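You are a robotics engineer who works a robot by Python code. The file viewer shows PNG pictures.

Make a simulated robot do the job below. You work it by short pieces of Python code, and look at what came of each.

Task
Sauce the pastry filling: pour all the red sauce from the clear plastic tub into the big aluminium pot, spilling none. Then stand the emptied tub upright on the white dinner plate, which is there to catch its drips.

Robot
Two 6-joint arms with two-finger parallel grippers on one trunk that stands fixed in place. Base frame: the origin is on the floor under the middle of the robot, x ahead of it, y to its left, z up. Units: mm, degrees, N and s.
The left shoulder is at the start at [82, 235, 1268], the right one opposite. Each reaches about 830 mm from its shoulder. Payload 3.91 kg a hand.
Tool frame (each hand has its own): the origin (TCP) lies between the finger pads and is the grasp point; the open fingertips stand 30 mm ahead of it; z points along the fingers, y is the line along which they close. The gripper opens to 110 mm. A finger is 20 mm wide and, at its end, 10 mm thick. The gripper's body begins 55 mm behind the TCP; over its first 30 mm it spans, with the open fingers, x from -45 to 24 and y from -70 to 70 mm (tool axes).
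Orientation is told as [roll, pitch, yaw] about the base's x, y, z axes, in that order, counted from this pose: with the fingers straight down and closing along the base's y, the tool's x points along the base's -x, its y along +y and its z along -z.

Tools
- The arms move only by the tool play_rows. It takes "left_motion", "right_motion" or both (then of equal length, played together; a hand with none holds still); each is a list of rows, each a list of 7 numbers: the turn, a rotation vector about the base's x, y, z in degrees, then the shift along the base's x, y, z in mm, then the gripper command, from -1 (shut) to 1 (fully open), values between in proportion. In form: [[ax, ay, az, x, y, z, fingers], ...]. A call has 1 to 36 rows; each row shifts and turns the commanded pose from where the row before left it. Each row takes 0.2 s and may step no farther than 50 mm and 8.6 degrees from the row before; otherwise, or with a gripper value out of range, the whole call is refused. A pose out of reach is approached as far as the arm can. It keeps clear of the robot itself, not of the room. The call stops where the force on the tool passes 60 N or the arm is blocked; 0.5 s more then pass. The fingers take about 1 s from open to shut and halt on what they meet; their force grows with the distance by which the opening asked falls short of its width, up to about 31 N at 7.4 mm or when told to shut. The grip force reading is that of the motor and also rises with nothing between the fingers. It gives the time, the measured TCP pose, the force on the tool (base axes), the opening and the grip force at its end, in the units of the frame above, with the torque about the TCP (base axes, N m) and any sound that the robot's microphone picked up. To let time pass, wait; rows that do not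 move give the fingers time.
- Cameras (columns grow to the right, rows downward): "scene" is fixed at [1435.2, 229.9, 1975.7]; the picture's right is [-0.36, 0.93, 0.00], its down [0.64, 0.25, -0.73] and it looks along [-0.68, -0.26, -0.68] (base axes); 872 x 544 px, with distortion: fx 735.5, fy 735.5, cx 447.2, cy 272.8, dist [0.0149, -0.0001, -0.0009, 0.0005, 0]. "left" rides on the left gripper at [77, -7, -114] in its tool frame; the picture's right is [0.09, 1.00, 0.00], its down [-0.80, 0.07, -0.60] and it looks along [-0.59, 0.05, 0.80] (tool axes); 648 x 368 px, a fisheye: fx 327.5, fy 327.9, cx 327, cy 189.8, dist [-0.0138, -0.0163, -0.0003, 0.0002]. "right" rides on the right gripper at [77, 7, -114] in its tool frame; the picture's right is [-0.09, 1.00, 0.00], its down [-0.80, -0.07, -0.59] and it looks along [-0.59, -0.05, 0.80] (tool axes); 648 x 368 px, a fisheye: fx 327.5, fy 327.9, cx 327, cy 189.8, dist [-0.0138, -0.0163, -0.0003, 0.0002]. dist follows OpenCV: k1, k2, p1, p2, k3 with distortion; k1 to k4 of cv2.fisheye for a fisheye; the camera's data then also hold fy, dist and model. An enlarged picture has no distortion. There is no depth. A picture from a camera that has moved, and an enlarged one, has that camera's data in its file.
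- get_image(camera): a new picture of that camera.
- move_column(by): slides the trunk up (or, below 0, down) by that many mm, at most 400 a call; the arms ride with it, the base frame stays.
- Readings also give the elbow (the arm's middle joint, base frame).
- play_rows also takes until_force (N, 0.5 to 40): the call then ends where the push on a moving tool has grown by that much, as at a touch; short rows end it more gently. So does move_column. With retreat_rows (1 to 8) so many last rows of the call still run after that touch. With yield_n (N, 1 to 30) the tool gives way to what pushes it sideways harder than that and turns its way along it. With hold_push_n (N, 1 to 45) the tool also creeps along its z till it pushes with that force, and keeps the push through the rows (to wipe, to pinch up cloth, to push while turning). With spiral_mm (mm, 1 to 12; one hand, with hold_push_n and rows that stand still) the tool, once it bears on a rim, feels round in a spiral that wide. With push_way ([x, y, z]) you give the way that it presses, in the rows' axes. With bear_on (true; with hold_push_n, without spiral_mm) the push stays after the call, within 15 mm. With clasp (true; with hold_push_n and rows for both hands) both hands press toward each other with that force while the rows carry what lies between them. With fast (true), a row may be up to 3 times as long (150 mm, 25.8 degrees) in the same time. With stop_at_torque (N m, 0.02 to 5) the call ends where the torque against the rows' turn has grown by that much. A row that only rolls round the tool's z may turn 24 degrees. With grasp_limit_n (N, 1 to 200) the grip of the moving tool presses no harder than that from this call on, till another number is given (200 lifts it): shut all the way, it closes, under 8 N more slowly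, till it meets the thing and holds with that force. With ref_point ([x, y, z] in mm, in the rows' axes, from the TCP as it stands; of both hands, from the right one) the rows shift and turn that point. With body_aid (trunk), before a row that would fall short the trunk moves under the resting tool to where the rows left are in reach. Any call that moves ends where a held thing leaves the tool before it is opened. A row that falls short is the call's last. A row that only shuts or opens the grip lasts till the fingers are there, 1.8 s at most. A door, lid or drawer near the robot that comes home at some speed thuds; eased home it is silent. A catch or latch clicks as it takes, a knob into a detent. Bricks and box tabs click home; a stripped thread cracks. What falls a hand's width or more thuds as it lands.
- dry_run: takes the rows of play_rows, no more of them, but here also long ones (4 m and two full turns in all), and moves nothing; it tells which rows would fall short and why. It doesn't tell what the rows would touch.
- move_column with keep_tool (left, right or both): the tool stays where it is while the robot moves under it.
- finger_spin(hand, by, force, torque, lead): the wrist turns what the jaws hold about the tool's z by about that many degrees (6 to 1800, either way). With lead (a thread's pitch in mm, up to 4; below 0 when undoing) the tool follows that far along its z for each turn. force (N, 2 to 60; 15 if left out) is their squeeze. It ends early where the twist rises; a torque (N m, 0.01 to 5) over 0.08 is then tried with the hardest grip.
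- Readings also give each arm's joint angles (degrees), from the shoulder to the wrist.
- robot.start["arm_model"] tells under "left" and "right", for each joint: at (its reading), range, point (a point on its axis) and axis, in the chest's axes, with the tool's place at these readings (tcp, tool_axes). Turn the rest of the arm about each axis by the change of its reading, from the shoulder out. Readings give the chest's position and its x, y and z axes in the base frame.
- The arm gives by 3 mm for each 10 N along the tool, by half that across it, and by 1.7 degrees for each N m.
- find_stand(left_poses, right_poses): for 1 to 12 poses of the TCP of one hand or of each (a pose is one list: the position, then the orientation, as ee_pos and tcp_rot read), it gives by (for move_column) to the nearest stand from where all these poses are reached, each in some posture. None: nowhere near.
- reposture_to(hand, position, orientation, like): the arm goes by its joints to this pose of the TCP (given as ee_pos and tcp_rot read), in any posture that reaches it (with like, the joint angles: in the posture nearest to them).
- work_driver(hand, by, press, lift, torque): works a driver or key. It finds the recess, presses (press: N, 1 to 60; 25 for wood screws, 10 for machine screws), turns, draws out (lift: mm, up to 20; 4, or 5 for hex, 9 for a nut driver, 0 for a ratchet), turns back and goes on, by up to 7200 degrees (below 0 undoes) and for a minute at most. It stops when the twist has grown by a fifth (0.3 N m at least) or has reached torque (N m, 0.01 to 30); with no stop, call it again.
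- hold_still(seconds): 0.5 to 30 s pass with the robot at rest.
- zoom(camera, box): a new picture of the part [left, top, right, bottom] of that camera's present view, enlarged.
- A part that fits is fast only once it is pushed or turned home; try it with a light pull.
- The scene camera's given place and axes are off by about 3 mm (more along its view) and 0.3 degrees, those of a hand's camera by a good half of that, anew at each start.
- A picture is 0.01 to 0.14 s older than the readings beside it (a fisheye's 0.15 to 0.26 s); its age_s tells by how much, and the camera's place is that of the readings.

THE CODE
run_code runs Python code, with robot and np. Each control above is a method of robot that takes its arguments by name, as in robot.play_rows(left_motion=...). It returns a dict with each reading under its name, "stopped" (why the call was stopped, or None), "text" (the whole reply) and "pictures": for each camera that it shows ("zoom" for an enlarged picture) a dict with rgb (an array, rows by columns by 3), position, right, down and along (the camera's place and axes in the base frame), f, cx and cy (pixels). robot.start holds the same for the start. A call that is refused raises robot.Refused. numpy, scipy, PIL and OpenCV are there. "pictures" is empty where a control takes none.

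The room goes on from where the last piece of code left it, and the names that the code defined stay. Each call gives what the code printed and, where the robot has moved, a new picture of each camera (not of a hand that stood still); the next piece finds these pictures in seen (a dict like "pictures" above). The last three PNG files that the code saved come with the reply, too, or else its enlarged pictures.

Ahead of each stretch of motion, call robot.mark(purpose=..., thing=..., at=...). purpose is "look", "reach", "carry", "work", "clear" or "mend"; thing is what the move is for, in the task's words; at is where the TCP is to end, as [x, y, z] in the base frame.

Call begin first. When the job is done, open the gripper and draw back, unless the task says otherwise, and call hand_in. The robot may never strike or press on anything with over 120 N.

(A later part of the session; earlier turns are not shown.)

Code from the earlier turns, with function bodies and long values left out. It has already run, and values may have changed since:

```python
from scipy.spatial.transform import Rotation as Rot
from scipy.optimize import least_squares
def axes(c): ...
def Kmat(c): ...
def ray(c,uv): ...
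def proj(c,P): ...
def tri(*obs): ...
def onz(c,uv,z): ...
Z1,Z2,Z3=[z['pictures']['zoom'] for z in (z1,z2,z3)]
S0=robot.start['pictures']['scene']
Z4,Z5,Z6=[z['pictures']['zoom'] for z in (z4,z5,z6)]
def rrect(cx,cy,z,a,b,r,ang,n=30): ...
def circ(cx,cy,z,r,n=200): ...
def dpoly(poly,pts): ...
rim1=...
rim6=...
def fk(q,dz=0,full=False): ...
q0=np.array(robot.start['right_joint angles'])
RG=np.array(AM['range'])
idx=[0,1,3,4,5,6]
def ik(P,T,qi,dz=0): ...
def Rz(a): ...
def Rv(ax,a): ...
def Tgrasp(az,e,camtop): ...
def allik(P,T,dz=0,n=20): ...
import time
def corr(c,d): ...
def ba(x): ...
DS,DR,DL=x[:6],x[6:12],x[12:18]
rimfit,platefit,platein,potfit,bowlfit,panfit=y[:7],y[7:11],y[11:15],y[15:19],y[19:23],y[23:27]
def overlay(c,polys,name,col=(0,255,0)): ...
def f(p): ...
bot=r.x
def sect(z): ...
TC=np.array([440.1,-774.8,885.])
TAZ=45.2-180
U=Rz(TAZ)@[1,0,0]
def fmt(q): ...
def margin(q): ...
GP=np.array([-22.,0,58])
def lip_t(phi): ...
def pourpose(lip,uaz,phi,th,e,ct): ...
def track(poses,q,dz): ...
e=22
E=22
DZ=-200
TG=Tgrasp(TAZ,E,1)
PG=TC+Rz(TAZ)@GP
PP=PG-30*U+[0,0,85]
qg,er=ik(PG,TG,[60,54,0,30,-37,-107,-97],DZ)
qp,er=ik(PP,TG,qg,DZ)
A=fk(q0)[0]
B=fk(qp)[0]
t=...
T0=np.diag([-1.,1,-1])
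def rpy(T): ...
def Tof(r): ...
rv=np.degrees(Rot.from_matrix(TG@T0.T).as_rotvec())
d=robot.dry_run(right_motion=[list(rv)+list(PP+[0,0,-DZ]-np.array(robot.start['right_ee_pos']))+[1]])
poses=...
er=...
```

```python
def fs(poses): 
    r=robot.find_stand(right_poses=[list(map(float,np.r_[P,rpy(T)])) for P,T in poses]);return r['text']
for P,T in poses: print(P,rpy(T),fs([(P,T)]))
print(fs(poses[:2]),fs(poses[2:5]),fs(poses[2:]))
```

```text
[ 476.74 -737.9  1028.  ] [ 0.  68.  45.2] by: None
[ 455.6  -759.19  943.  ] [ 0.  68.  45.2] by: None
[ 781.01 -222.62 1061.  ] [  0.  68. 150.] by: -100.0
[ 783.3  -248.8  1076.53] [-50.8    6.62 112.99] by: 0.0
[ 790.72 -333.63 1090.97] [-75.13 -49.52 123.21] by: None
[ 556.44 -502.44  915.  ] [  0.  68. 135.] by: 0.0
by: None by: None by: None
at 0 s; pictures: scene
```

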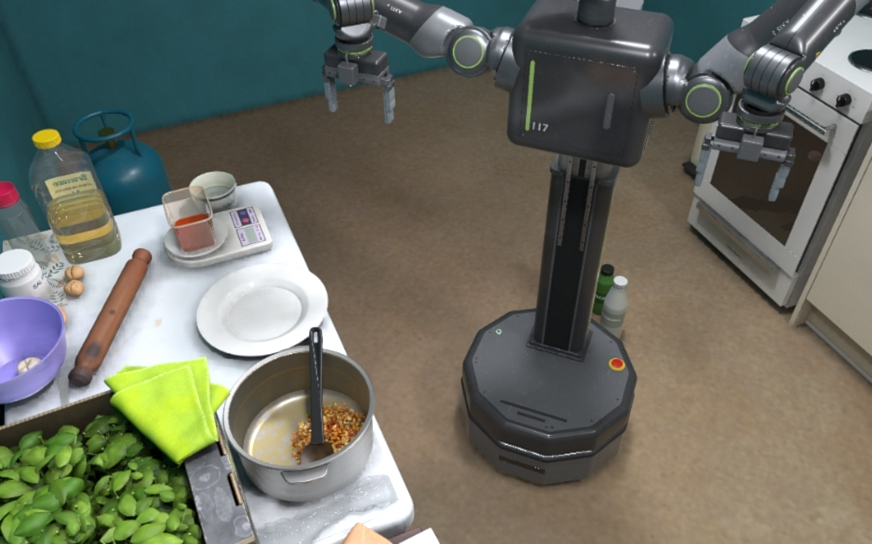

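```python
P0=np.array(robot.start['right_ee_pos'])
def dr1(P,T):
    rv=np.degrees(Rot.from_matrix(T@T0.T).as_rotvec())
    return robot.dry_run(right_motion=[list(map(float,np.r_[rv,P-P0,1]))])['text']
for P,T in poses: print(P,dr1(P+[0,0,200],T))
for dl in (3,6,10,15): print(dl,fs([(PG,Tgrasp(TAZ+dl,E,1))]),fmt(ik(PG,Tgrasp(TAZ+dl,E,1),qg,-250)[0]))
for e in (45,70,90): print(e,fs([(PG,Tgrasp(TAZ,e,1))]))
def rows_from(poses,start,g=1):
    rows=[];P,T=start
    for i,(P2,T2) in enumerate(poses):
        gg=g[i] if hasattr(g,'__len__') else g
        rows.append([float(v) for v in np.r_[np.degrees(Rot.from_matrix(T2@T.T).as_rotvec()),P2-P,gg]]);P,T=P2,T2
    return rows
def chk(rows):
    a=np.array(rows);return len(a),round(np.linalg.norm(a[:,:3],axis=1).max(),1),round(np.linalg.norm(a[:,3:6],axis=1).max(),1)
ps=[fk(q0+(qp-q0)*s) for s in np.linspace(0,1,35)[1:]]
rows=rows_from(ps,(P0,T0));print(chk(rows));print(robot.dry_run(right_motion=rows)['text'])
```

```text
[ 476.74 -737.9  1028.  ] right hand would fall short: row 1 (row 1: joint 6 at its end (1 is at the shoulder); short by 311.0 mm and 64.0 degrees; another posture of the arm reaches the last pose; with body_aid the robot looks for a place from which the rows are in reach)
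[ 455.6  -759.19  943.  ] right hand would fall short: row 1 (row 1: joint 6 at its end (1 is at the shoulder); short by 325.0 mm and 63.0 degrees; another posture of the arm reaches the last pose; with body_aid the robot looks for a place from which the rows are in reach)
[ 781.01 -222.62 1061.  ] right hand would fall short: row 1 (row 1: joint 2 at its end (1 is at the shoulder); short by 452.0 mm and 143.0 degrees; another posture of the arm reaches the last pose; with body_aid the robot looks for a place from which the rows are in reach)
[ 783.3  -248.8  1076.53] right hand would fall short: row 1 (row 1: joint 2, 6 at its end (1 is at the shoulder); short by 417.0 mm and 106.0 degrees; another posture of the arm reaches the last pose; with body_aid the robot looks for a place from which the rows are in reach)
[ 790.72 -333.63 1090.97] right hand would fall short: row 1 (row 1: joint 6 at its end (1 is at the shoulder); short by 268.0 mm and 63.0 degrees; another posture of the arm reaches the last pose; with body_aid the robot looks for a place from which the rows are in reach)
[ 556.44 -502.44  915.  ] right hand would fall short: row 1 (row 1: joint 2, 6 at its end (1 is at the shoulder); short by 246.0 mm and 120.0 degrees; another posture of the arm reaches the last pose; with body_aid the robot looks for a place from which the rows are in reach)
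3 by: None [56, 54, 0, 36, -38, -108, -100]
6 by: None [53, 55, 0, 42, -35, -108, -103]
10 by: -200.0 [49, 56, 0, 49, -33, -108, -105]
15 by: -200.0 [45, 57, 0, 56, -29, -108, -107]
45 by: None
70 by: None
90 by: None
(34, np.float64(9.7), np.float64(36.5))
every row is in reach
at 0 s; pictures: scene
```

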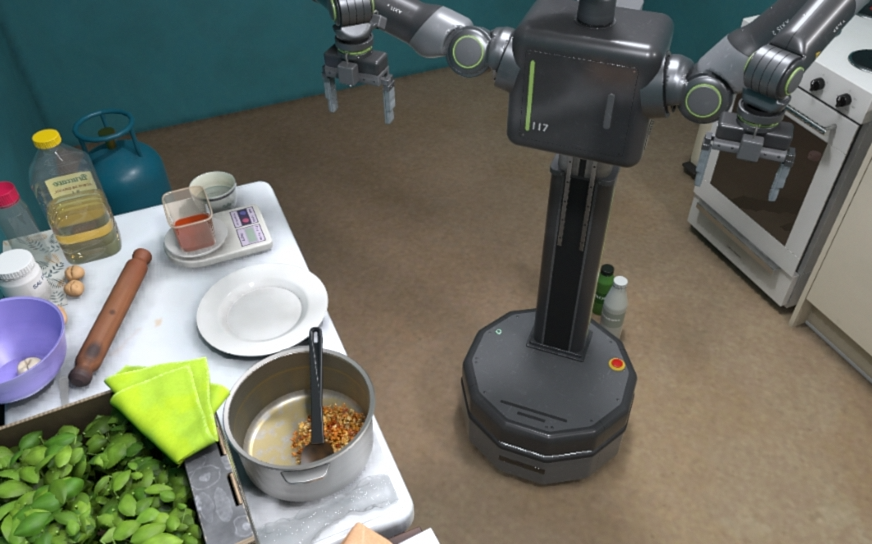

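```python
N=36;ss=np.linspace(0,1,N+1)
def qpath(c):
    c=c.reshape(3,6);Q=q0+np.outer(ss,qp-q0)
    for k in range(3): Q[:,idx]+=np.outer(np.sin((k+1)*np.pi*ss),c[k])
    return Q
def cost(c):
    Q=qpath(c);F=[fk(q) for q in Q];P=np.array([f[0] for f in F]);Rr=Rot.from_matrix(np.array([f[1] for f in F]))
    dR=np.degrees((Rr[1:]*Rr[:-1].inv()).as_rotvec())
    return np.r_[np.diff(P,axis=0).ravel()/22,dR.ravel()/8,np.diff(Q[:,idx],axis=0).ravel()/9,np.maximum(0,1190-P[:,2])/20,np.maximum(0,P[:,0]-680)/20,np.maximum(0,np.abs(Q[:,5])-110),np.maximum(0,np.abs(Q[:,6])-160)]
r=least_squares(cost,np.zeros(18),max_nfev=25)
Q=qpath(r.x);copt=r.x
for q in Q[::3]:
    P,T,pts=fk(q,0,True);print(fmt(q),fmt(P),T[:,2],'elb',fmt(pts[3]),'wr',fmt(pts[5]))
def ortho(T): return Rot.from_matrix(T).as_matrix()
off=P0-fk(q0)[0]
ps=[(fk(q)[0]+off*(1-s),ortho(fk(q)[1])) for q,s in zip(Q[1:],ss[1:])]
rows_reach=rows_from(ps,(P0,T0));print(chk(rows_reach),np.linalg.norm(np.array(rows_reach)[:,3:6],axis=1).sum(),np.linalg.norm(np.array(rows_reach)[:,:3],axis=1).sum())
print(robot.dry_run(right_motion=rows_reach)['text'])
```

```text
[26, 107, 0, 128, -60, 99, -137] [316, -384, 1247] [ 0. -0. -1.] elb [97, -567, 1381] wr [316, -384, 1437]
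[19, 108, 0, 119, -63, 83, -136] [385, -399, 1243] [ 0.18  0.16 -0.97] elb [98, -567, 1381] wr [350, -430, 1427]
[12, 107, 0, 110, -65, 67, -134] [451, -430, 1239] [ 0.4   0.26 -0.88] elb [100, -569, 1372] wr [374, -479, 1405]
[6, 103, 0, 103, -66, 50, -133] [508, -467, 1231] [ 0.63  0.3  -0.72] elb [103, -576, 1347] wr [388, -525, 1367]
[2, 96, 0, 98, -65, 31, -132] [551, -506, 1224] [ 0.84  0.29 -0.47] elb [103, -583, 1303] wr [392, -561, 1313]
[1, 86, 0, 94, -65, 11, -130] [578, -549, 1222] [ 0.98  0.17 -0.14] elb [103, -584, 1244] wr [393, -581, 1250]
[3, 75, 0, 91, -65, -10, -129] [587, -595, 1226] [ 0.98 -0.07  0.19] elb [110, -572, 1178] wr [401, -581, 1190]
[8, 64, 0, 88, -66, -31, -128] [579, -639, 1229] [ 0.82 -0.39  0.43] elb [135, -548, 1120] wr [424, -565, 1147]
[17, 55, 0, 82, -67, -50, -125] [564, -676, 1229] [ 0.52 -0.68  0.51] elb [179, -518, 1085] wr [465, -546, 1131]
[27, 49, 0, 73, -66, -68, -121] [550, -704, 1226] [ 0.18 -0.88  0.43] elb [236, -490, 1082] wr [517, -536, 1144]
[40, 47, 0, 60, -62, -83, -115] [536, -728, 1226] [-0.16 -0.96  0.22] elb [293, -472, 1113] wr [565, -545, 1183]
[53, 49, 0, 44, -54, -96, -108] [512, -744, 1227] [-0.45 -0.89 -0.06] elb [337, -463, 1171] wr [596, -575, 1239]
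[67, 51, 0, 26, -45, -108, -99] [477, -738, 1228] [-0.65 -0.66 -0.37] elb [360, -459, 1243] wr [601, -613, 1299]
(36, np.float64(9.1), np.float64(24.4)) 578.0038513651493 284.7967230519065
every row is in reach
at 0 s; pictures: scene
```

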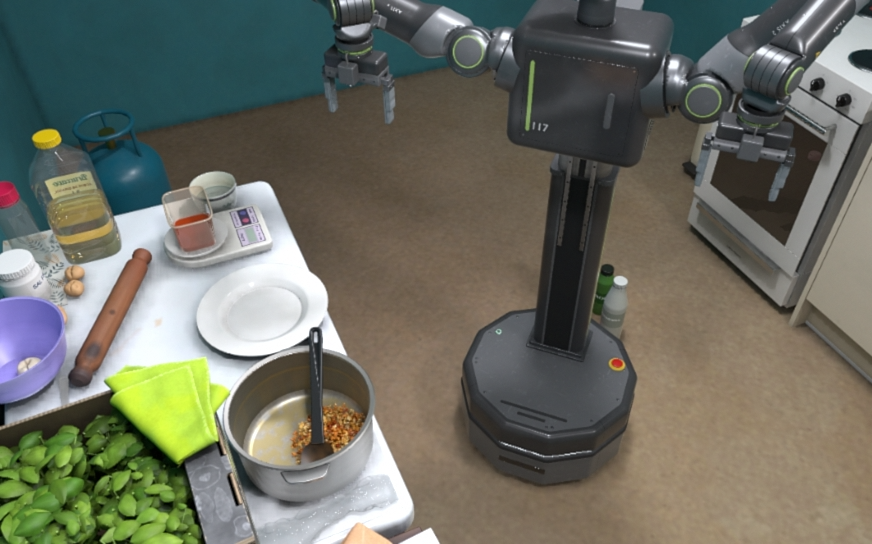

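```python
ss=np.linspace(0,1,361);Qf=qpath(copt);F=[fk(q) for q in Qf]
Rr=Rot.from_matrix(np.array([f[1] for f in F]));arc=np.r_[0,np.cumsum(np.degrees((Rr[1:]*Rr[:-1].inv()).magnitude()))]
w=np.ones(36);w[0]=.5;w[1]=.85;w[-1]=.55;w[-2]=.9
tg=np.cumsum(w)/w.sum()*arc[-1];sv=np.interp(tg,arc,ss)
ss=sv;Q=qpath(copt)
ps=[(fk(q)[0]+off*(1-s),ortho(fk(q)[1])) for q,s in zip(Q,sv)]
ps[-1]=(PP+[0,0,200],TG)
rows_reach=rows_from(ps,(P0,T0));print(chk(rows_reach),np.round(Q[:,5]))
d=robot.dry_run(right_motion=rows_reach)['text'];print(d)
def st(r):
    global last;last=r
    print({k:r[k] for k in r if k.startswith('right') or k in('stopped','time','chest position')})
def cur(): return np.array(last['right_ee_pos']),Tof(last['right_tcp_rot'])
if d.startswith('every row') and chk(rows_reach)[1]<=8.5:
    robot.mark(purpose='reach',thing='clear plastic tub',at=[float(v) for v in PG])
    st(robot.play_rows(right_motion=rows_reach))
```

```text
(36, np.float64(8.2), np.float64(32.3)) [  96.   90.   83.   76.   69.   62.   54.   47.   40.   33.   26.   20.
   13.    6.    0.   -6.  -13.  -19.  -25.  -31.  -37.  -43.  -49.  -55.
  -61.  -67.  -72.  -77.  -82.  -87.  -91.  -95.  -99. -103. -106. -108.]
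every row is in reach
{'stopped': None, 'time': 8.4, 'right_ee_pos': [473.4, -737.4, 1229.5], 'right_tcp_rot': [0.1, 67.9, 45.3], 'right_wrist_force': [0.3, -0.2, -0.3], 'right_wrist_torque': [0.02, 0.01, 0.01], 'right_gripper_width': 110.1, 'right_grip_force': 0.0, 'right_joint angles': [63.6, 52.5, 0.0, 32.9, -43.6, -111.2, -101.7], 'right_elbow': [352.3, -465.5, 1230.1], "right joints allow a turn about the tool's z of": [270.0, -70.0], 'chest position': [5.5, -1.4, 1266.6]}
at 8 s; pictures: scene, right
```

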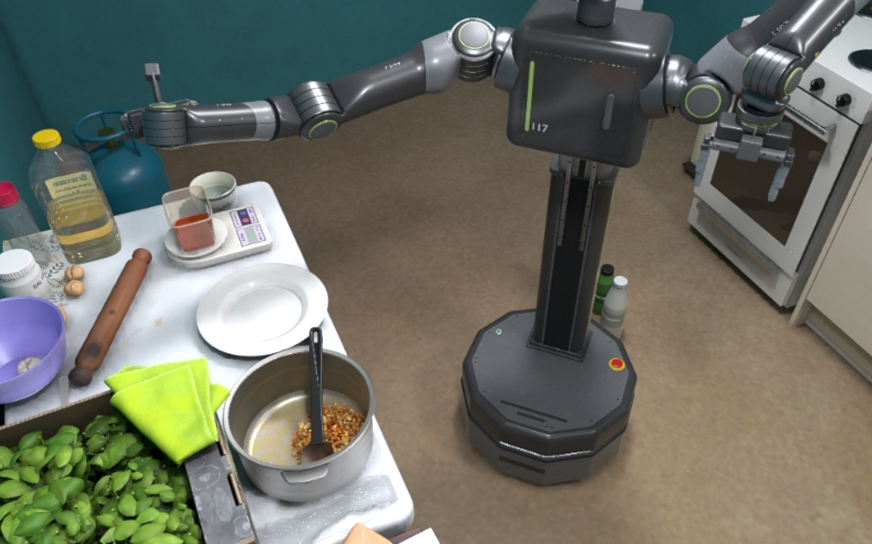

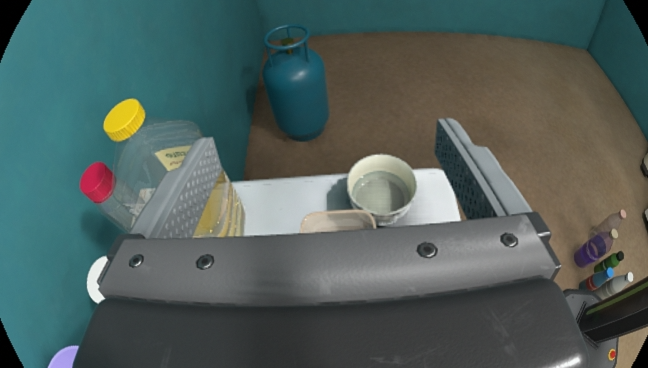

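```python
RH=seen['right']
robot.mark(purpose='reach',thing='clear plastic tub',at=[float(v) for v in PG])
st(robot.move_column(by=-200))
za=robot.zoom(camera='right',box=[210,70,450,310]);ZA=za['pictures']['zoom']
overlay(corr(ZA,np.zeros(6)),[rrect(*rimfit),sect(bot[0]),circ(*bowlfit),circ(*panfit)],'o1.png')
print(last['chest axes'])
```

```text
{'stopped': None, 'time': 11.4, 'right_ee_pos': [472.4, -736.9, 1029.7], 'right_tcp_rot': [0.1, 67.9, 45.3], 'right_wrist_force': [-0.1, -1.1, 0.2], 'right_wrist_torque': [-0.02, -0.01, -0.02], 'right_gripper_width': 110.1, 'right_grip_force': 0.1, 'right_joint angles': [63.7, 52.5, 0.0, 32.7, -43.6, -111.2, -101.7], 'right_elbow': [351.1, -465.9, 1029.6], 'chest position': [3.8, -0.1, 1069.2]}
[[1.0, 0.0, -0.0033], [0.0, 1.0, 0.001], [0.0033, -0.001, 1.0]]
at 11 s; pictures: scene, right, left, o1.png
```

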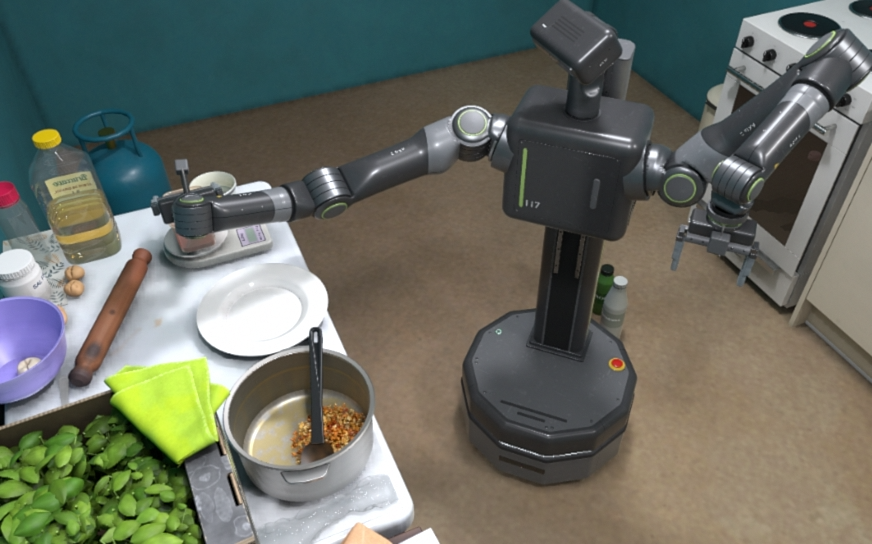

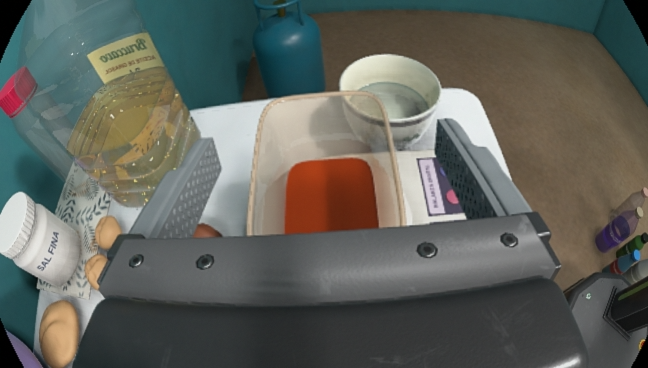

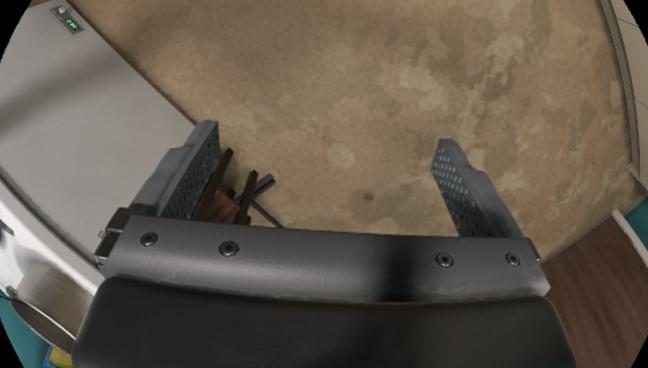

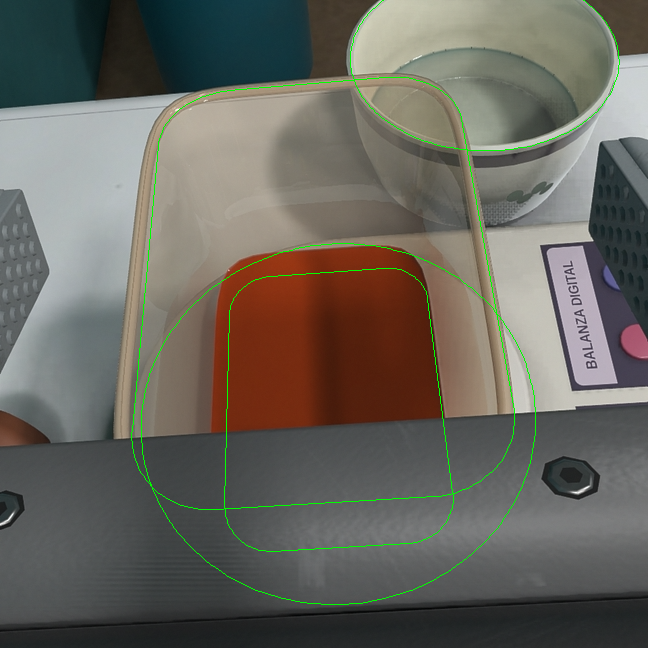

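```python
rimA=[(121,420),(128,340),(137,250),(147,165),(157,125),(180,101),(215,91),(290,85),(370,79),(415,79),(445,93),(460,125),(474,200),(489,300),(504,400)]
Pc,Tc=cur()
print('tips',proj(ZA,[Pc+Tc@[x,y,30] for x in(10,-10) for y in(-55,55)]))
def hc(c,d,T):  # correction given in the tool frame
    return corr(c,np.r_[T@d[:3],T@d[3:]])
def ba2(x):
    ds,dh=x[:6],x[6:12];P=rrect(*x[12:19])
    return np.r_[(ds-DS)/[.05,.05,.05,2,2,2],dh/[.12,.12,.12,1.3,1.3,1.3],dpoly(proj(corr(Z1,ds),P),rim1)/2,dpoly(proj(hc(Z6,dh,T0),P),rim6)/2,dpoly(proj(hc(ZA,dh,Tc),P),rimA)/2]
r=least_squares(ba2,np.r_[DS,np.zeros(6),rimfit]);print(r.x[:6],r.x[6:12],r.x[12:],np.sqrt((r.fun**2).mean()));rim2=r.x[12:];DH=r.x[6:12]
zb=robot.zoom(camera='right',box=[150,20,500,340]);ZB=zb['pictures']['zoom']
fing=[np.array([Pc+Tc@[x,y,z] for x,z in((10,-50),(10,30),(-10,30),(-10,-50))]) for y in(-55,55)]
overlay(ZB,fing+[rrect(*rim2)],'o1.png')
```

```text
tips [[ 39.08 187.61]
 [597.43 141.78]
 [ 66.36 271.57]
 [585.65 231.84]]
[-0.05  0.02  0.18  0.22 -0.8   0.28] [-0.02 -0.09 -0.1  -0.87  1.32  1.43] [ 440.94 -774.52  972.1    67.25   45.74   20.47   44.84] 0.6018183968796773
at 11 s; pictures: o1.png
```

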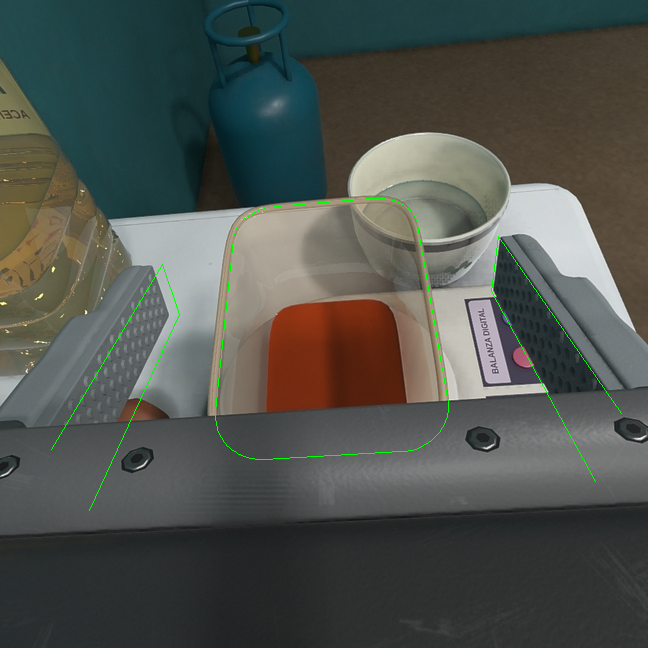

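```python
CH0=np.array(last['chest position'])+[0,0,200];CA=np.array(last['chest axes'])
qn=np.array(last['right_joint angles']);P_,T_=fk(qn,DZ);print(P_,rpy(ortho(T_)),Pc)
TC=np.array([440.9,-774.5,885.]);TAZ=45.0-180;U=Rz(TAZ)@[1,0,0];V=Rz(TAZ)@[0,1,0]
GP=np.array([-21.,0,57])
TG=Tgrasp(TAZ,E,1);PG=TC+Rz(TAZ)@GP
# gripper body corners in tub frame
Tt=Tgrasp(0,E,1)
for x in (24,0,-20,-45): print(x,GP+Tt@[x,0,-55])
print(fmt(ik(PG,TG,qn,DZ)[0]))
rows=rows_from([(PG-12*U+[0,0,30],TG),(PG,TG)],(Pc,Tc));print(robot.dry_run(right_motion=rows)['text'])
for ex in (4,8,12,20):
    rows=rows_from([(PG-12*U+[0,0,30],TG),(PG+ex*V,TG)],(Pc,Tc));print(ex,robot.dry_run(right_motion=rows)['text'])
```

```text
[ 469.83 -735.63 1033.04] [-0.17 67.78 45.  ] [ 472.4 -736.9 1029.7]
24 [-63.     0.    99.86]
0 [-72.    0.   77.6]
-20 [-79.49   0.    59.06]
-45 [-88.85   0.    35.88]
[57, 51, 0, 25, -38, -104, -91]
every row is in reach
4 every row is in reach
8 every row is in reach
12 right hand would fall short: row 2 (row 2: the arm is stretched; short by 3.0 mm and 0.0 degrees; the last pose is in reach with the trunk moved by -50.0 mm; with body_aid the robot looks for a place from which the rows are in reach)
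20 right hand would fall short: row 2 (row 2: joint 3 at its end (1 is at the shoulder); short by 17.0 mm and 0.0 degrees; no clear posture reaches the last pose from here; it does with the tool turned by [-8.0, -8.0, 28.0] degrees about the base axes; with body_aid the robot looks for a place from which the rows are in reach)
at 11 s; pictures: scene
```

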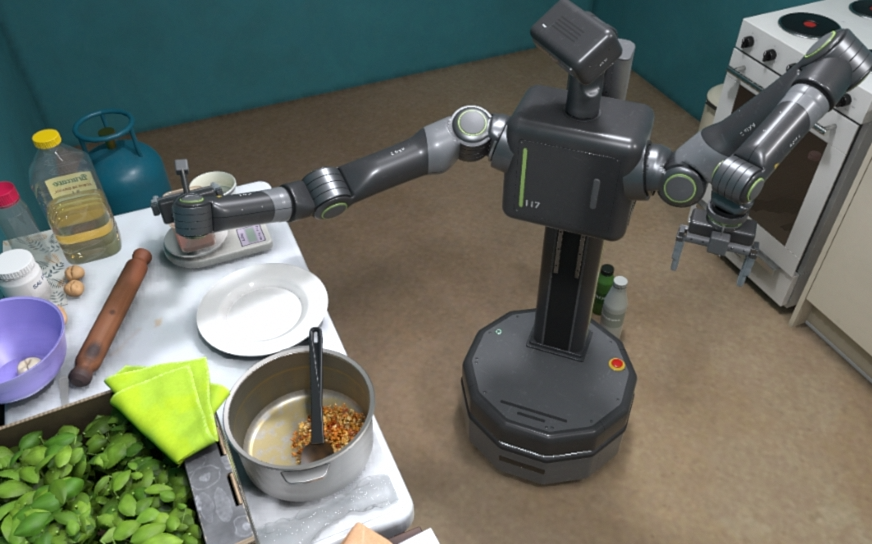

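```python
GP=np.array([-27.,0,56]);PG=TC+Rz(TAZ)@GP
from scipy.spatial.transform import Slerp
def sm(s): return s*s*(3-2*s)
def bez(pts,s):
    pts=[np.array(p,float) for p in pts]
    while len(pts)>1: pts=[a+(b-a)*s for a,b in zip(pts[:-1],pts[1:])]
    return pts[0]
def slerp(A,B,s): return Slerp([0,1],Rot.from_matrix(np.array([A,B])))(s).as_matrix()
ps=[(bez([Pc,PG-18*U+[0,0,14],PG],sm(s)),slerp(Tc,TG,sm(s))) for s in np.linspace(0,1,9)[1:]]
rows=rows_from(ps,(Pc,Tc));print(chk(rows),PG)
robot.mark(purpose='reach',thing='clear plastic tub',at=[float(v) for v in PG])
st(robot.play_rows(right_motion=rows))
Pc,Tc=cur();print(Rz(TAZ).T@(Pc-TC))
```

```text
(8, np.float64(0.0), np.float64(19.5)) [ 459.99 -755.41  941.  ]
{'stopped': None, 'time': 13.2, 'right_ee_pos': [461.7, -756.0, 941.1], 'right_tcp_rot': [0.1, 67.9, 45.3], 'right_wrist_force': [0.0, 0.2, -0.1], 'right_wrist_torque': [0.01, -0.01, -0.02], 'right_gripper_width': 110.1, 'right_grip_force': 0.1, 'right_joint angles': [56.4, 51.2, 0.0, 28.0, -37.3, -105.3, -91.8], 'right_elbow': [335.4, -471.2, 994.7], "right joints allow a turn about the tool's z of": [260.0, -80.0], 'chest position': [3.8, -0.2, 1069.1]}
[-27.79   1.63  56.1 ]
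at 13 s; pictures: scene, right
```

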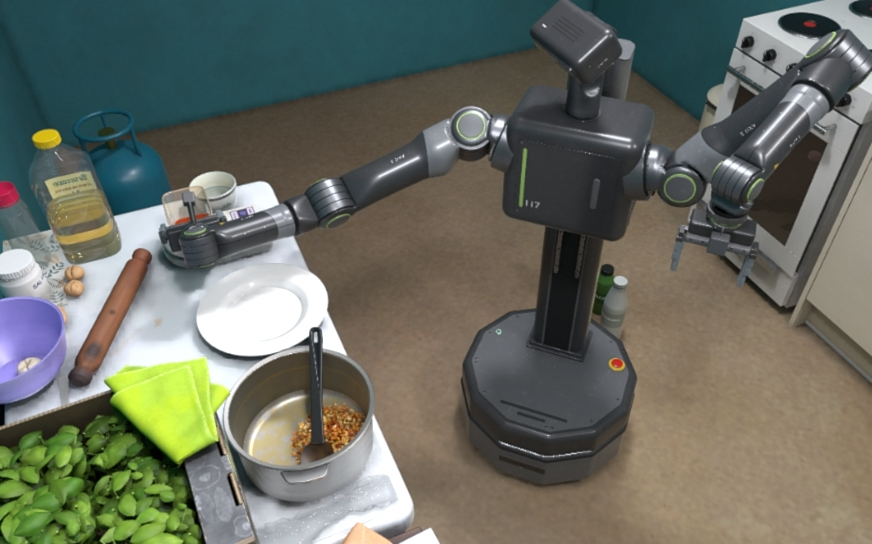

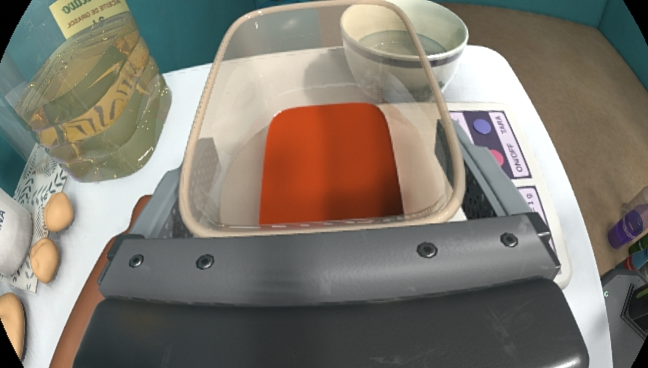

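```python
RG0=seen['right']
robot.mark(purpose='reach',thing='clear plastic tub',at=[float(v) for v in Pc])
st(robot.play_rows(right_motion=[[0,0,0,0,0,0,-1]]*3,grasp_limit_n=20))
print(last['text'])
Pc,Tc=cur()
```

```text
{'stopped': None, 'time': 15.0, 'right_ee_pos': [462.2, -756.0, 941.1], 'right_tcp_rot': [0.3, 67.9, 45.5], 'right_wrist_force': [0.5, -0.8, -1.1], 'right_mean force': [0.09, -0.2, -0.08], 'right_wrist_torque': [0.03, -0.02, -0.01], 'right_gripper_width': 87.3, 'right_grip_force': 17.7, 'right_joint angles': [56.6, 51.2, 0.0, 27.7, -37.5, -105.3, -91.8], 'right_elbow': [336.6, -470.2, 992.0], "right joints allow a turn about the tool's z of": [260.0, -80.0], 'chest position': [4.0, -0.3, 1069.1]}
time: 15.0
left_ee_pos: [310.7, 318.1, 1043.9]
left_tcp_rot: [0.0, 0.0, 0.0]
left_wrist_force: [0.5, 0.8, 0.6]
left_mean force: [-0.19, 0.02, -0.07]
left_wrist_torque: [-0.03, -0.01, 0.01]
left_gripper_width: 110.1
left_grip_force: 0.1
left_joint angles: [8.6, 144.8, 0.0, 134.0, 140.2, -62.6, 28.9]
left_elbow: [69.8, 433.0, 1355.6]
right_ee_pos: [462.2, -756.0, 941.1]
right_tcp_rot: [0.3, 67.9, 45.5]
right_wrist_force: [0.5, -0.8, -1.1]
right_mean force: [0.09, -0.2, -0.08]
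right_wrist_torque: [0.03, -0.02, -0.01]
right_gripper_width: 87.3
right_grip_force: 17.7
right_joint angles: [56.6, 51.2, 0.0, 27.7, -37.5, -105.3, -91.8]
right_elbow: [336.6, -470.2, 992.0]
right joints allow a turn about the tool's z of: [260.0, -80.0]
trunk travel left (down, up): [-563.0, 377.0]
chest position: [4.0, -0.3, 1069.1]
chest axes: [[1.0, 0.0, -0.0035], [0.0, 1.0, 0.0011], [0.0035, -0.0011, 1.0]]
at 15 s; pictures: scene, right
```

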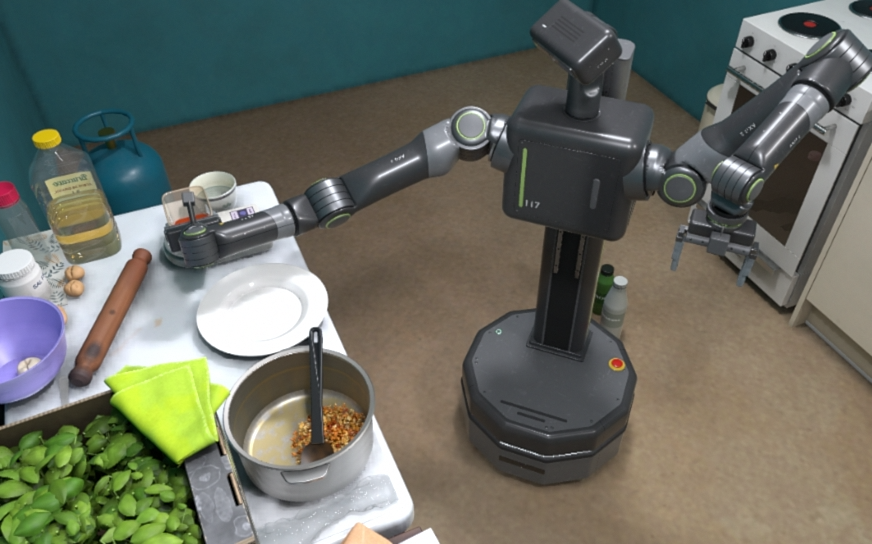

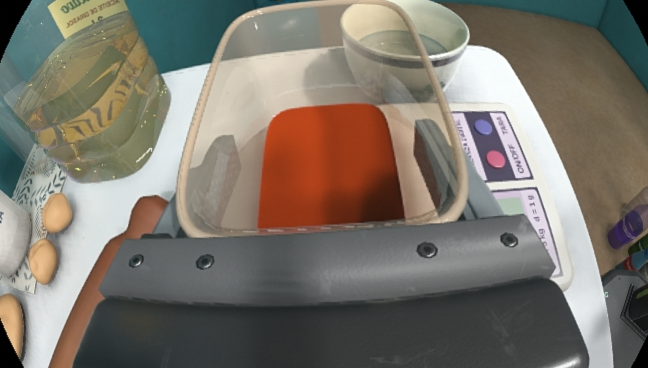

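```python
RG1=seen['right'];PGrip,TGrip=cur()
GP=np.array([-27.5,0,55.5]);Tt=Tgrasp(0,E,1)
def tubpts():
    return np.vstack([rrect(0,0,w,54+(69.5-54)*w/88,38+(47.5-38)*w/88,17,0,5) for w in (0,30,60,88)]+[np.array([[u,s*(38+9.5*w/88),w] for u in(-25,0,25) for s in(-1,1) for w in(0,44,88)])]+[np.array([[s*(54+15.5*w/88),v,w] for v in(-12,12) for s in(-1,1) for w in(0,44,88)])])
TUB=(tubpts()-GP)@Tt
def boxp(x0,x1,y0,y1,z0,z1,n=5): return np.array([[x,y,z] for x in np.linspace(x0,x1,n) for y in np.linspace(y0,y1,n) for z in np.linspace(z0,z1,n)])
HAND=np.vstack([boxp(-10,10,44,60,-55,30),boxp(-10,10,-60,-44,-55,30),boxp(-45,28,-70,70,-115,-55),boxp(-45,45,-45,45,-235,-115),boxp(60,100,-15,30,-135,-100)])
SP=np.linspace([680,-320,997],[833,-248,880],30);POT=circ(823.2,-274.2,970,123,120)
def clear(P,T):
    out=[]
    for B in (TUB,HAND):
        W=B@T.T+P
        out+=[round(np.linalg.norm(W[:,None]-POT,axis=2).min()-4),round(np.linalg.norm(W[:,None]-SP,axis=2).min()-11)]
    return out
UAZ=-30;PHI=-55;LIP=np.array([838.,-292,1002])
def lipat(th): 
    s=min(1,th/65);return LIP+[0,0,100*(1-s)**1.15]
def pp(th): return pourpose(lipat(th),UAZ,PHI,th,E,1)[:2]
Pe,Te=pp(0);print(Pe)
def carry(s):
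    P=bez([PGrip,PGrip+[0,0,130],[500,-690,1110],[660,-470,1105],Pe],s)
    a=np.interp(s,[0,.08,.2,.4,.6,.8,1],[0,0.01,.1,.33,.58,.81,1])
    return P,slerp(TGrip,Te,a)
sv=sm(np.linspace(0,1,27)[1:])
ps=[carry(s) for s in sv]
qs,w=track(ps,np.array(last['right_joint angles']),DZ)
for (P,T),q in zip(ps,qs): print(fmt(P),fmt(q),clear(P,T),fmt(fk(q,DZ,True)[2][3]))
rows_c=rows_from(ps,(PGrip,TGrip),-1);print(chk(rows_c),w)
ths=list(range(13,131,13));ps2=[pp(th) for th in ths]
q2,w=track(ps2,qs[-1],DZ)
for th,(P,T),q in zip(ths,ps2,q2): print(th,fmt(P),fmt(q),clear(P,T),round((TUB@T.T+P)[:,2].min()),fmt(fk(q,DZ,True)[2][3]))
print(w,robot.dry_run(right_motion=rows_from(ps+ps2,(PGrip,TGrip),-1))['text'])
```

```text
[ 784.25 -211.87 1070.5 ]
[462, -756, 943] [59, 51, 0, 23, -39, -103, -91] [430, 427, 238, 241] [347, -465, 1005]
[462, -756, 950] [59, 51, 0, 25, -39, -104, -92] [430, 427, 238, 241] [346, -467, 1005]
[463, -755, 960] [59, 52, 0, 27, -39, -105, -93] [430, 426, 239, 240] [345, -469, 1006]
[463, -754, 972] [59, 52, 0, 29, -39, -106, -95] [430, 425, 240, 240] [344, -470, 1008]
[465, -752, 986] [58, 53, 0, 34, -39, -107, -98] [429, 424, 241, 237] [339, -474, 1005]
[467, -748, 1002] [56, 53, 0, 40, -38, -109, -103] [428, 421, 243, 234] [331, -480, 998]
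[471, -742, 1018] [54, 54, 0, 47, -37, -110, -107] [424, 417, 242, 230] [326, -484, 994]
[477, -732, 1033] [52, 54, 0, 54, -35, -111, -111] [413, 411, 236, 227] [319, -488, 988]
[485, -719, 1047] [51, 55, 0, 62, -33, -111, -116] [399, 400, 229, 220] [313, -491, 982]
[496, -703, 1060] [49, 55, 0, 69, -31, -112, -120] [379, 380, 223, 205] [310, -492, 978]
[510, -681, 1070] [49, 54, 0, 75, -29, -112, -124] [354, 355, 218, 190] [311, -489, 973]
[527, -656, 1079] [49, 53, 0, 80, -27, -111, -128] [325, 324, 216, 178] [315, -483, 968]
[546, -626, 1086] [50, 50, 0, 85, -26, -111, -131] [289, 289, 215, 172] [323, -473, 962]
[568, -592, 1091] [51, 47, 0, 89, -25, -109, -135] [250, 250, 193, 166] [336, -457, 955]
[592, -554, 1093] [52, 42, 0, 91, -25, -108, -138] [208, 206, 171, 138] [351, -435, 948]
[617, -513, 1094] [54, 37, 0, 93, -26, -106, -142] [164, 160, 142, 111] [367, -408, 941]
[642, -471, 1094] [56, 32, 0, 93, -27, -103, -144] [121, 114, 117, 84] [382, -376, 936]
[668, -429, 1092] [57, 26, 0, 91, -27, -100, -146] [84, 71, 101, 64] [395, -344, 932]
[692, -386, 1089] [59, 21, 0, 89, -29, -97, -148] [61, 38, 94, 61] [404, -312, 931]
[715, -346, 1086] [61, 16, 0, 86, -30, -94, -148] [56, 27, 91, 61] [411, -281, 932]
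[735, -309, 1082] [63, 12, 0, 82, -31, -90, -148] [53, 23, 87, 61] [416, -255, 935]
[752, -277, 1079] [64, 9, 0, 79, -31, -87, -148] [51, 36, 83, 60] [419, -233, 940]
[766, -250, 1075] [65, 6, 0, 75, -32, -85, -147] [53, 50, 81, 65] [420, -217, 945]
[776, -229, 1073] [67, 5, 0, 72, -32, -82, -147] [49, 62, 78, 75] [421, -205, 949]
[782, -216, 1071] [67, 4, 0, 70, -32, -81, -146] [45, 70, 77, 83] [422, -198, 952]
[784, -212, 1070] [68, 3, 0, 70, -32, -80, -146] [43, 72, 76, 86] [422, -195, 953]
(26, np.float64(7.5), np.float64(49.8)) 1.117649244386596e-07
13 [784, -207, 1068] [69, 6, 0, 70, -22, -85, -138] [43, 73, 71, 81] 998 [428, -206, 966]
26 [784, -207, 1066] [70, 9, 0, 69, -11, -88, -130] [39, 72, 68, 74] 985 [432, -223, 976]
39 [784, -211, 1066] [71, 13, 0, 69, 1, -89, -122] [37, 72, 67, 69] 978 [434, -245, 984]
52 [785, -219, 1065] [71, 17, 0, 68, 14, -88, -114] [40, 76, 64, 66] 975 [434, -271, 989]
65 [786, -232, 1065] [70, 21, 0, 66, 26, -85, -107] [45, 75, 62, 62] 978 [430, -299, 993]
78 [787, -248, 1078] [70, 26, 0, 63, 39, -82, -101] [56, 81, 72, 60] 997 [427, -325, 1004]
91 [789, -266, 1087] [70, 30, 0, 59, 52, -78, -97] [68, 81, 79, 57] 999 [420, -349, 1011]
104 [791, -286, 1092] [69, 34, 0, 55, 64, -73, -95] [85, 79, 74, 54] 999 [413, -369, 1013]
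117 [793, -306, 1092] [68, 36, 0, 50, 77, -69, -94] [84, 77, 66, 52] 999 [406, -384, 1012]
130 [794, -326, 1087] [67, 38, 0, 44, 90, -65, -95] [76, 74, 57, 49] 999 [400, -394, 1008]
4.929256375973962e-08 every row is in reach
at 15 s; pictures: scene
```

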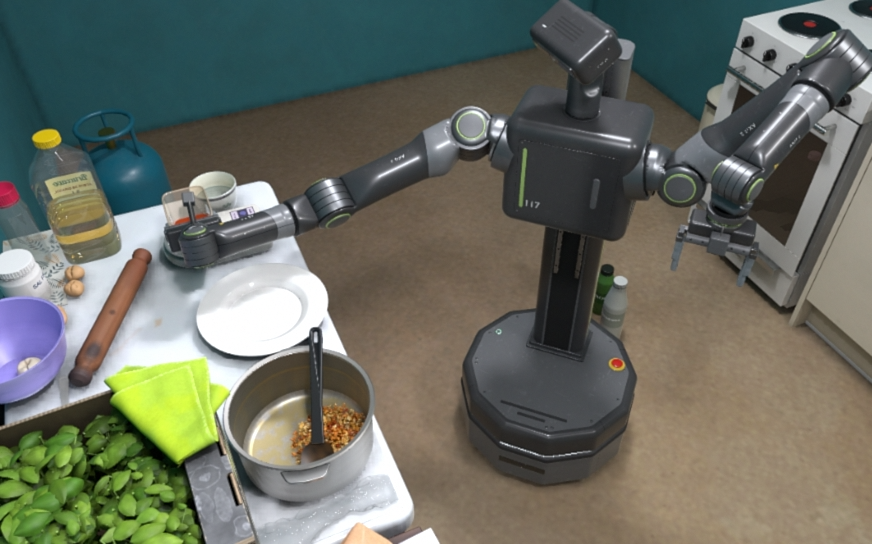

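```python
from scipy.interpolate import PchipInterpolator as PC
ya=PC([0,.06,.2,.4,.6,.8,1],[0,0.01,.14,.38,.61,.82,1])
def carry(s):
    return bez([PGrip,PGrip+[0,0,130],[500,-690,1115],[660,-470,1130],Pe],s),slerp(TGrip,Te,float(np.clip(ya(s),0,1)))
ps=[carry(s) for s in sm(np.linspace(0,1,30)[1:])]
rows_c=rows_from(ps,(PGrip,TGrip),-1);print(chk(rows_c),np.min([clear(*p) for p in ps],axis=0))
d=robot.dry_run(right_motion=rows_c)['text'];print(d)
if d.startswith('every row'):
    robot.mark(purpose='carry',thing='clear plastic tub',at=[float(v) for v in Pe])
    st(robot.play_rows(right_motion=rows_c))
    Pc,Tc=cur();print(Pe,rpy(Te))
    zc=robot.zoom(camera='scene',box=[200,290,440,500]);ZC=corr(zc['pictures']['zoom'],DS)
    def tubrim(P,T,w=87,a=67.3,b=45.7): return ((rrect(0,0,w,a,b,20,0)-GP)@Tt)@T.T+P
    overlay(ZC,[tubrim(Pc,Tc),tubrim(Pc,Tc,2,54,38),circ(*potfit)],'o1.png')
```

```text
(29, np.float64(6.5), np.float64(44.6)) [43 30 76 64]
every row is in reach
{'stopped': None, 'time': 22.0, 'right_ee_pos': [783.7, -211.6, 1069.6], 'right_tcp_rot': [-0.2, 68.2, 149.4], 'right_wrist_force': [-0.6, 0.0, -1.4], 'right_wrist_torque': [0.01, 0.05, -0.03], 'right_gripper_width': 87.3, 'right_grip_force': 17.7, 'right_joint angles': [67.2, 3.2, 0.0, 71.0, -32.7, -81.2, -146.2], 'right_elbow': [422.4, -196.2, 951.4], "right joints allow a turn about the tool's z of": [310.0, -20.0], 'chest position': [4.2, 0.6, 1068.6]}
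[ 784.25 -211.87 1070.5 ] [  0.  68. 150.]
at 22 s; pictures: scene, right, o1.png
```

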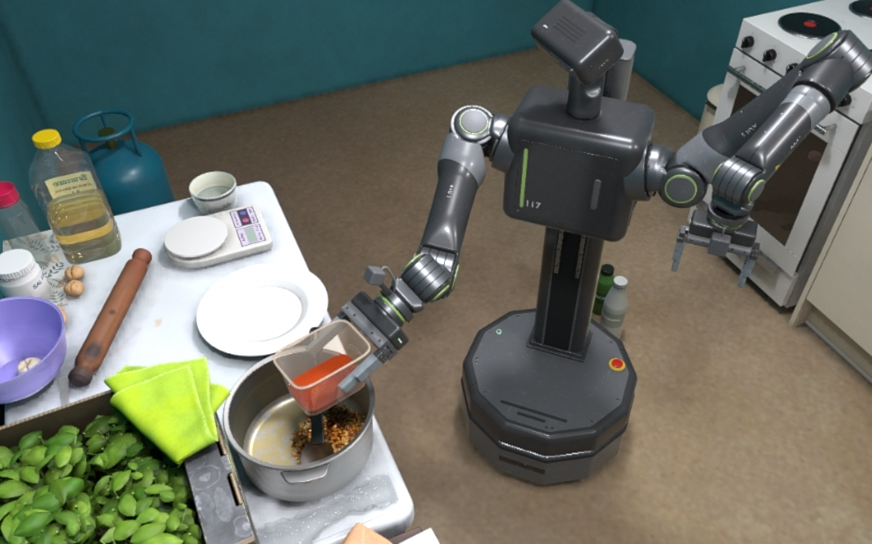

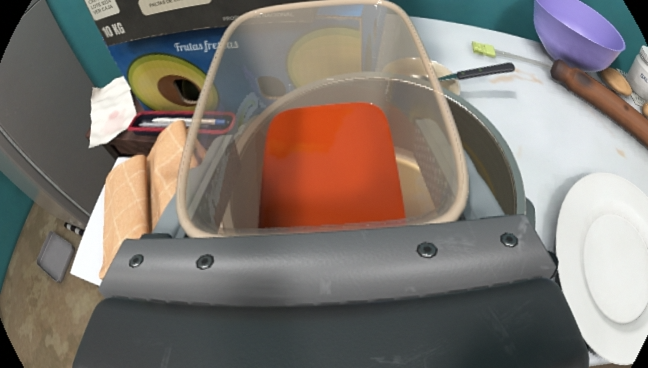

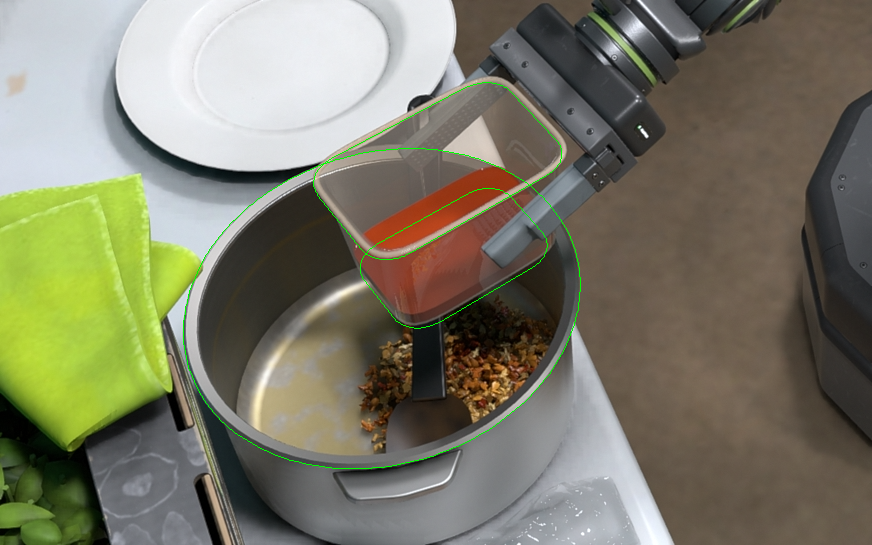

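```python
RC=seen['right']
zd=robot.zoom(camera='right',box=[190,0,550,300]);ZD=hc(zd['pictures']['zoom'],DH,Tc)
overlay(ZD,[circ(*potfit),tubrim(Pc,Tc),SP,circ(LIP[0],LIP[1],856,8)],'o1.png')
g=np.mgrid[-68:68:2.,-46:46:2.,2:88:1.].reshape(3,-1).T+[1,1,.5]
a=53+(66-53)*g[:,2]/87;b=37+(44.5-37)*g[:,2]/87
ins=np.hypot(np.maximum(np.abs(g[:,0])-a+17,0),np.maximum(np.abs(g[:,1])-b+17,0))<17;g=g[ins]
print('ml',(g[:,2]<16).sum()*4/1000)
for th in range(40,90,5):
    R_=Rv([-np.sin(np.radians(PHI)),np.cos(np.radians(PHI)),0],th)
    print(th,((g@R_.T)[:,2]<(rrect(0,0,88,66,44.5,19,0)@R_.T)[:,2].min()).sum()*4/1000)
```

```text
ml 112.144
40 273.696
45 204.196
50 145.456
55 99.58
60 65.444
65 40.452
70 22.308
75 9.632
80 1.644
85 0.048
at 22 s; pictures: o1.png
```

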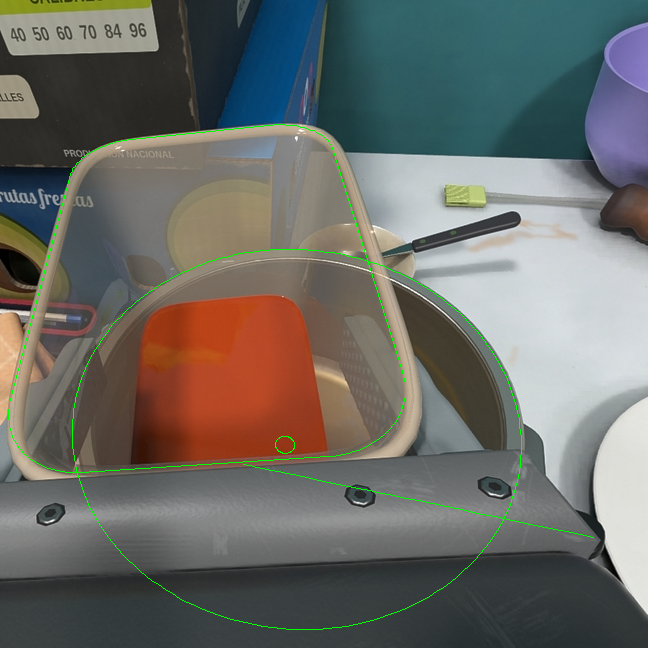

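```python
ze=robot.zoom(camera='right',box=[80,0,400,200]);ZE=hc(ze['pictures']['zoom'],DH,Tc)
zf=robot.zoom(camera='left',box=[0,250,118,368]);ZF=zf['pictures']['zoom']
print(ZD['position'])
for uv in ((0,168),(200,166),(290,165),(300,250),(322,5),(215,125),(280,0)):
    print(uv,[fmt(onz(ZD,uv,z)) for z in (852,950,1050,1100)])
for uv in ((325,520),(447,385),(415,433),(365,530)):
    print('L',uv,[fmt(onz(corr(Z5,DL),uv,z)) for z in (852,950,1050,1100,1200)])
for uv in ((228,392),(207,359),(218,430),(255,540),(0,428),(110,392)):
    print('S',uv,[fmt(onz(corr(S0,DS),uv,z)) for z in (1100,1200,1300,1400)])
for th in range(0,131,13):
    P,T=pp(th);W=np.vstack([TUB,HAND])@T.T+P;print(th,fmt(W[(W[:,0]-W[:,1]).argmax()]),fmt(W[W[:,0].argmax()]))
```

```text
[ 712.   -180.25 1182.26]
(0, 168) ['[1453, -222, 852]', '[1233, -210, 950]', '[1009, -197, 1050]', '[897, -191, 1100]']
(200, 166) ['[1259, -458, 852]', '[1096, -375, 950]', '[931, -291, 1050]', '[848, -249, 1100]']
(290, 165) ['[1179, -554, 852]', '[1041, -443, 950]', '[899, -330, 1050]', '[828, -273, 1100]']
(300, 250) ['[1031, -457, 852]', '[937, -375, 950]', '[840, -291, 1050]', '[792, -249, 1100]']
(322, 5) ['[1608, -958, 852]', '[1342, -727, 950]', '[1071, -492, 1050]', '[935, -374, 1100]']
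(215, 125) ['[1342, -534, 852]', '[1155, -429, 950]', '[964, -322, 1050]', '[869, -268, 1100]']
(280, 0) ['[1697, -917, 852]', '[1405, -699, 950]', '[1106, -475, 1050]', '[957, -364, 1100]']
L (325, 520) ['[1777, -1139, 852]', '[1478, -859, 950]', '[1173, -572, 1050]', '[1021, -429, 1100]', '[716, -143, 1200]']
L (447, 385) ['[1148, -547, 852]', '[971, -381, 950]', '[790, -211, 1050]', '[699, -127, 1100]', '[519, 43, 1200]']
L (415, 433) ['[1326, -695, 852]', '[1114, -500, 950]', '[898, -301, 1050]', '[790, -202, 1100]', '[575, -4, 1200]']
L (365, 530) ['[1833, -1081, 852]', '[1523, -812, 950]', '[1207, -537, 1050]', '[1049, -400, 1100]', '[733, -125, 1200]']
S (228, 392) ['[921, -320, 1100]', '[980, -257, 1200]', '[1039, -195, 1300]', '[1097, -132, 1400]']
S (207, 359) ['[878, -386, 1100]', '[942, -316, 1200]', '[1006, -246, 1300]', '[1069, -176, 1400]']
S (218, 430) ['[984, -295, 1100]', '[1035, -235, 1200]', '[1087, -176, 1300]', '[1138, -116, 1400]']
S (255, 540) ['[1107, -158, 1100]', '[1144, -113, 1200]', '[1182, -69, 1300]', '[1219, -25, 1400]']
S (0, 428) ['[1091, -585, 1100]', '[1131, -492, 1200]', '[1170, -399, 1300]', '[1209, -306, 1400]']
S (110, 392) ['[984, -483, 1100]', '[1036, -402, 1200]', '[1087, -320, 1300]', '[1139, -239, 1400]']
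0 [849, -292, 1103] [886, -228, 1103]
13 [849, -292, 1080] [886, -229, 1094]
26 [849, -292, 1058] [886, -234, 1085]
39 [853, -288, 1040] [887, -242, 1075]
52 [853, -289, 1021] [888, -251, 1066]
65 [886, -266, 1051] [889, -263, 1057]
78 [890, -276, 1061] [890, -275, 1067]
91 [891, -290, 1069] [891, -290, 1069]
104 [892, -304, 1066] [892, -304, 1066]
117 [892, -321, 1066] [894, -318, 1061]
130 [893, -335, 1057] [895, -331, 1052]
at 22 s; pictures: 065_zoom.png, 066_zoom.png
```

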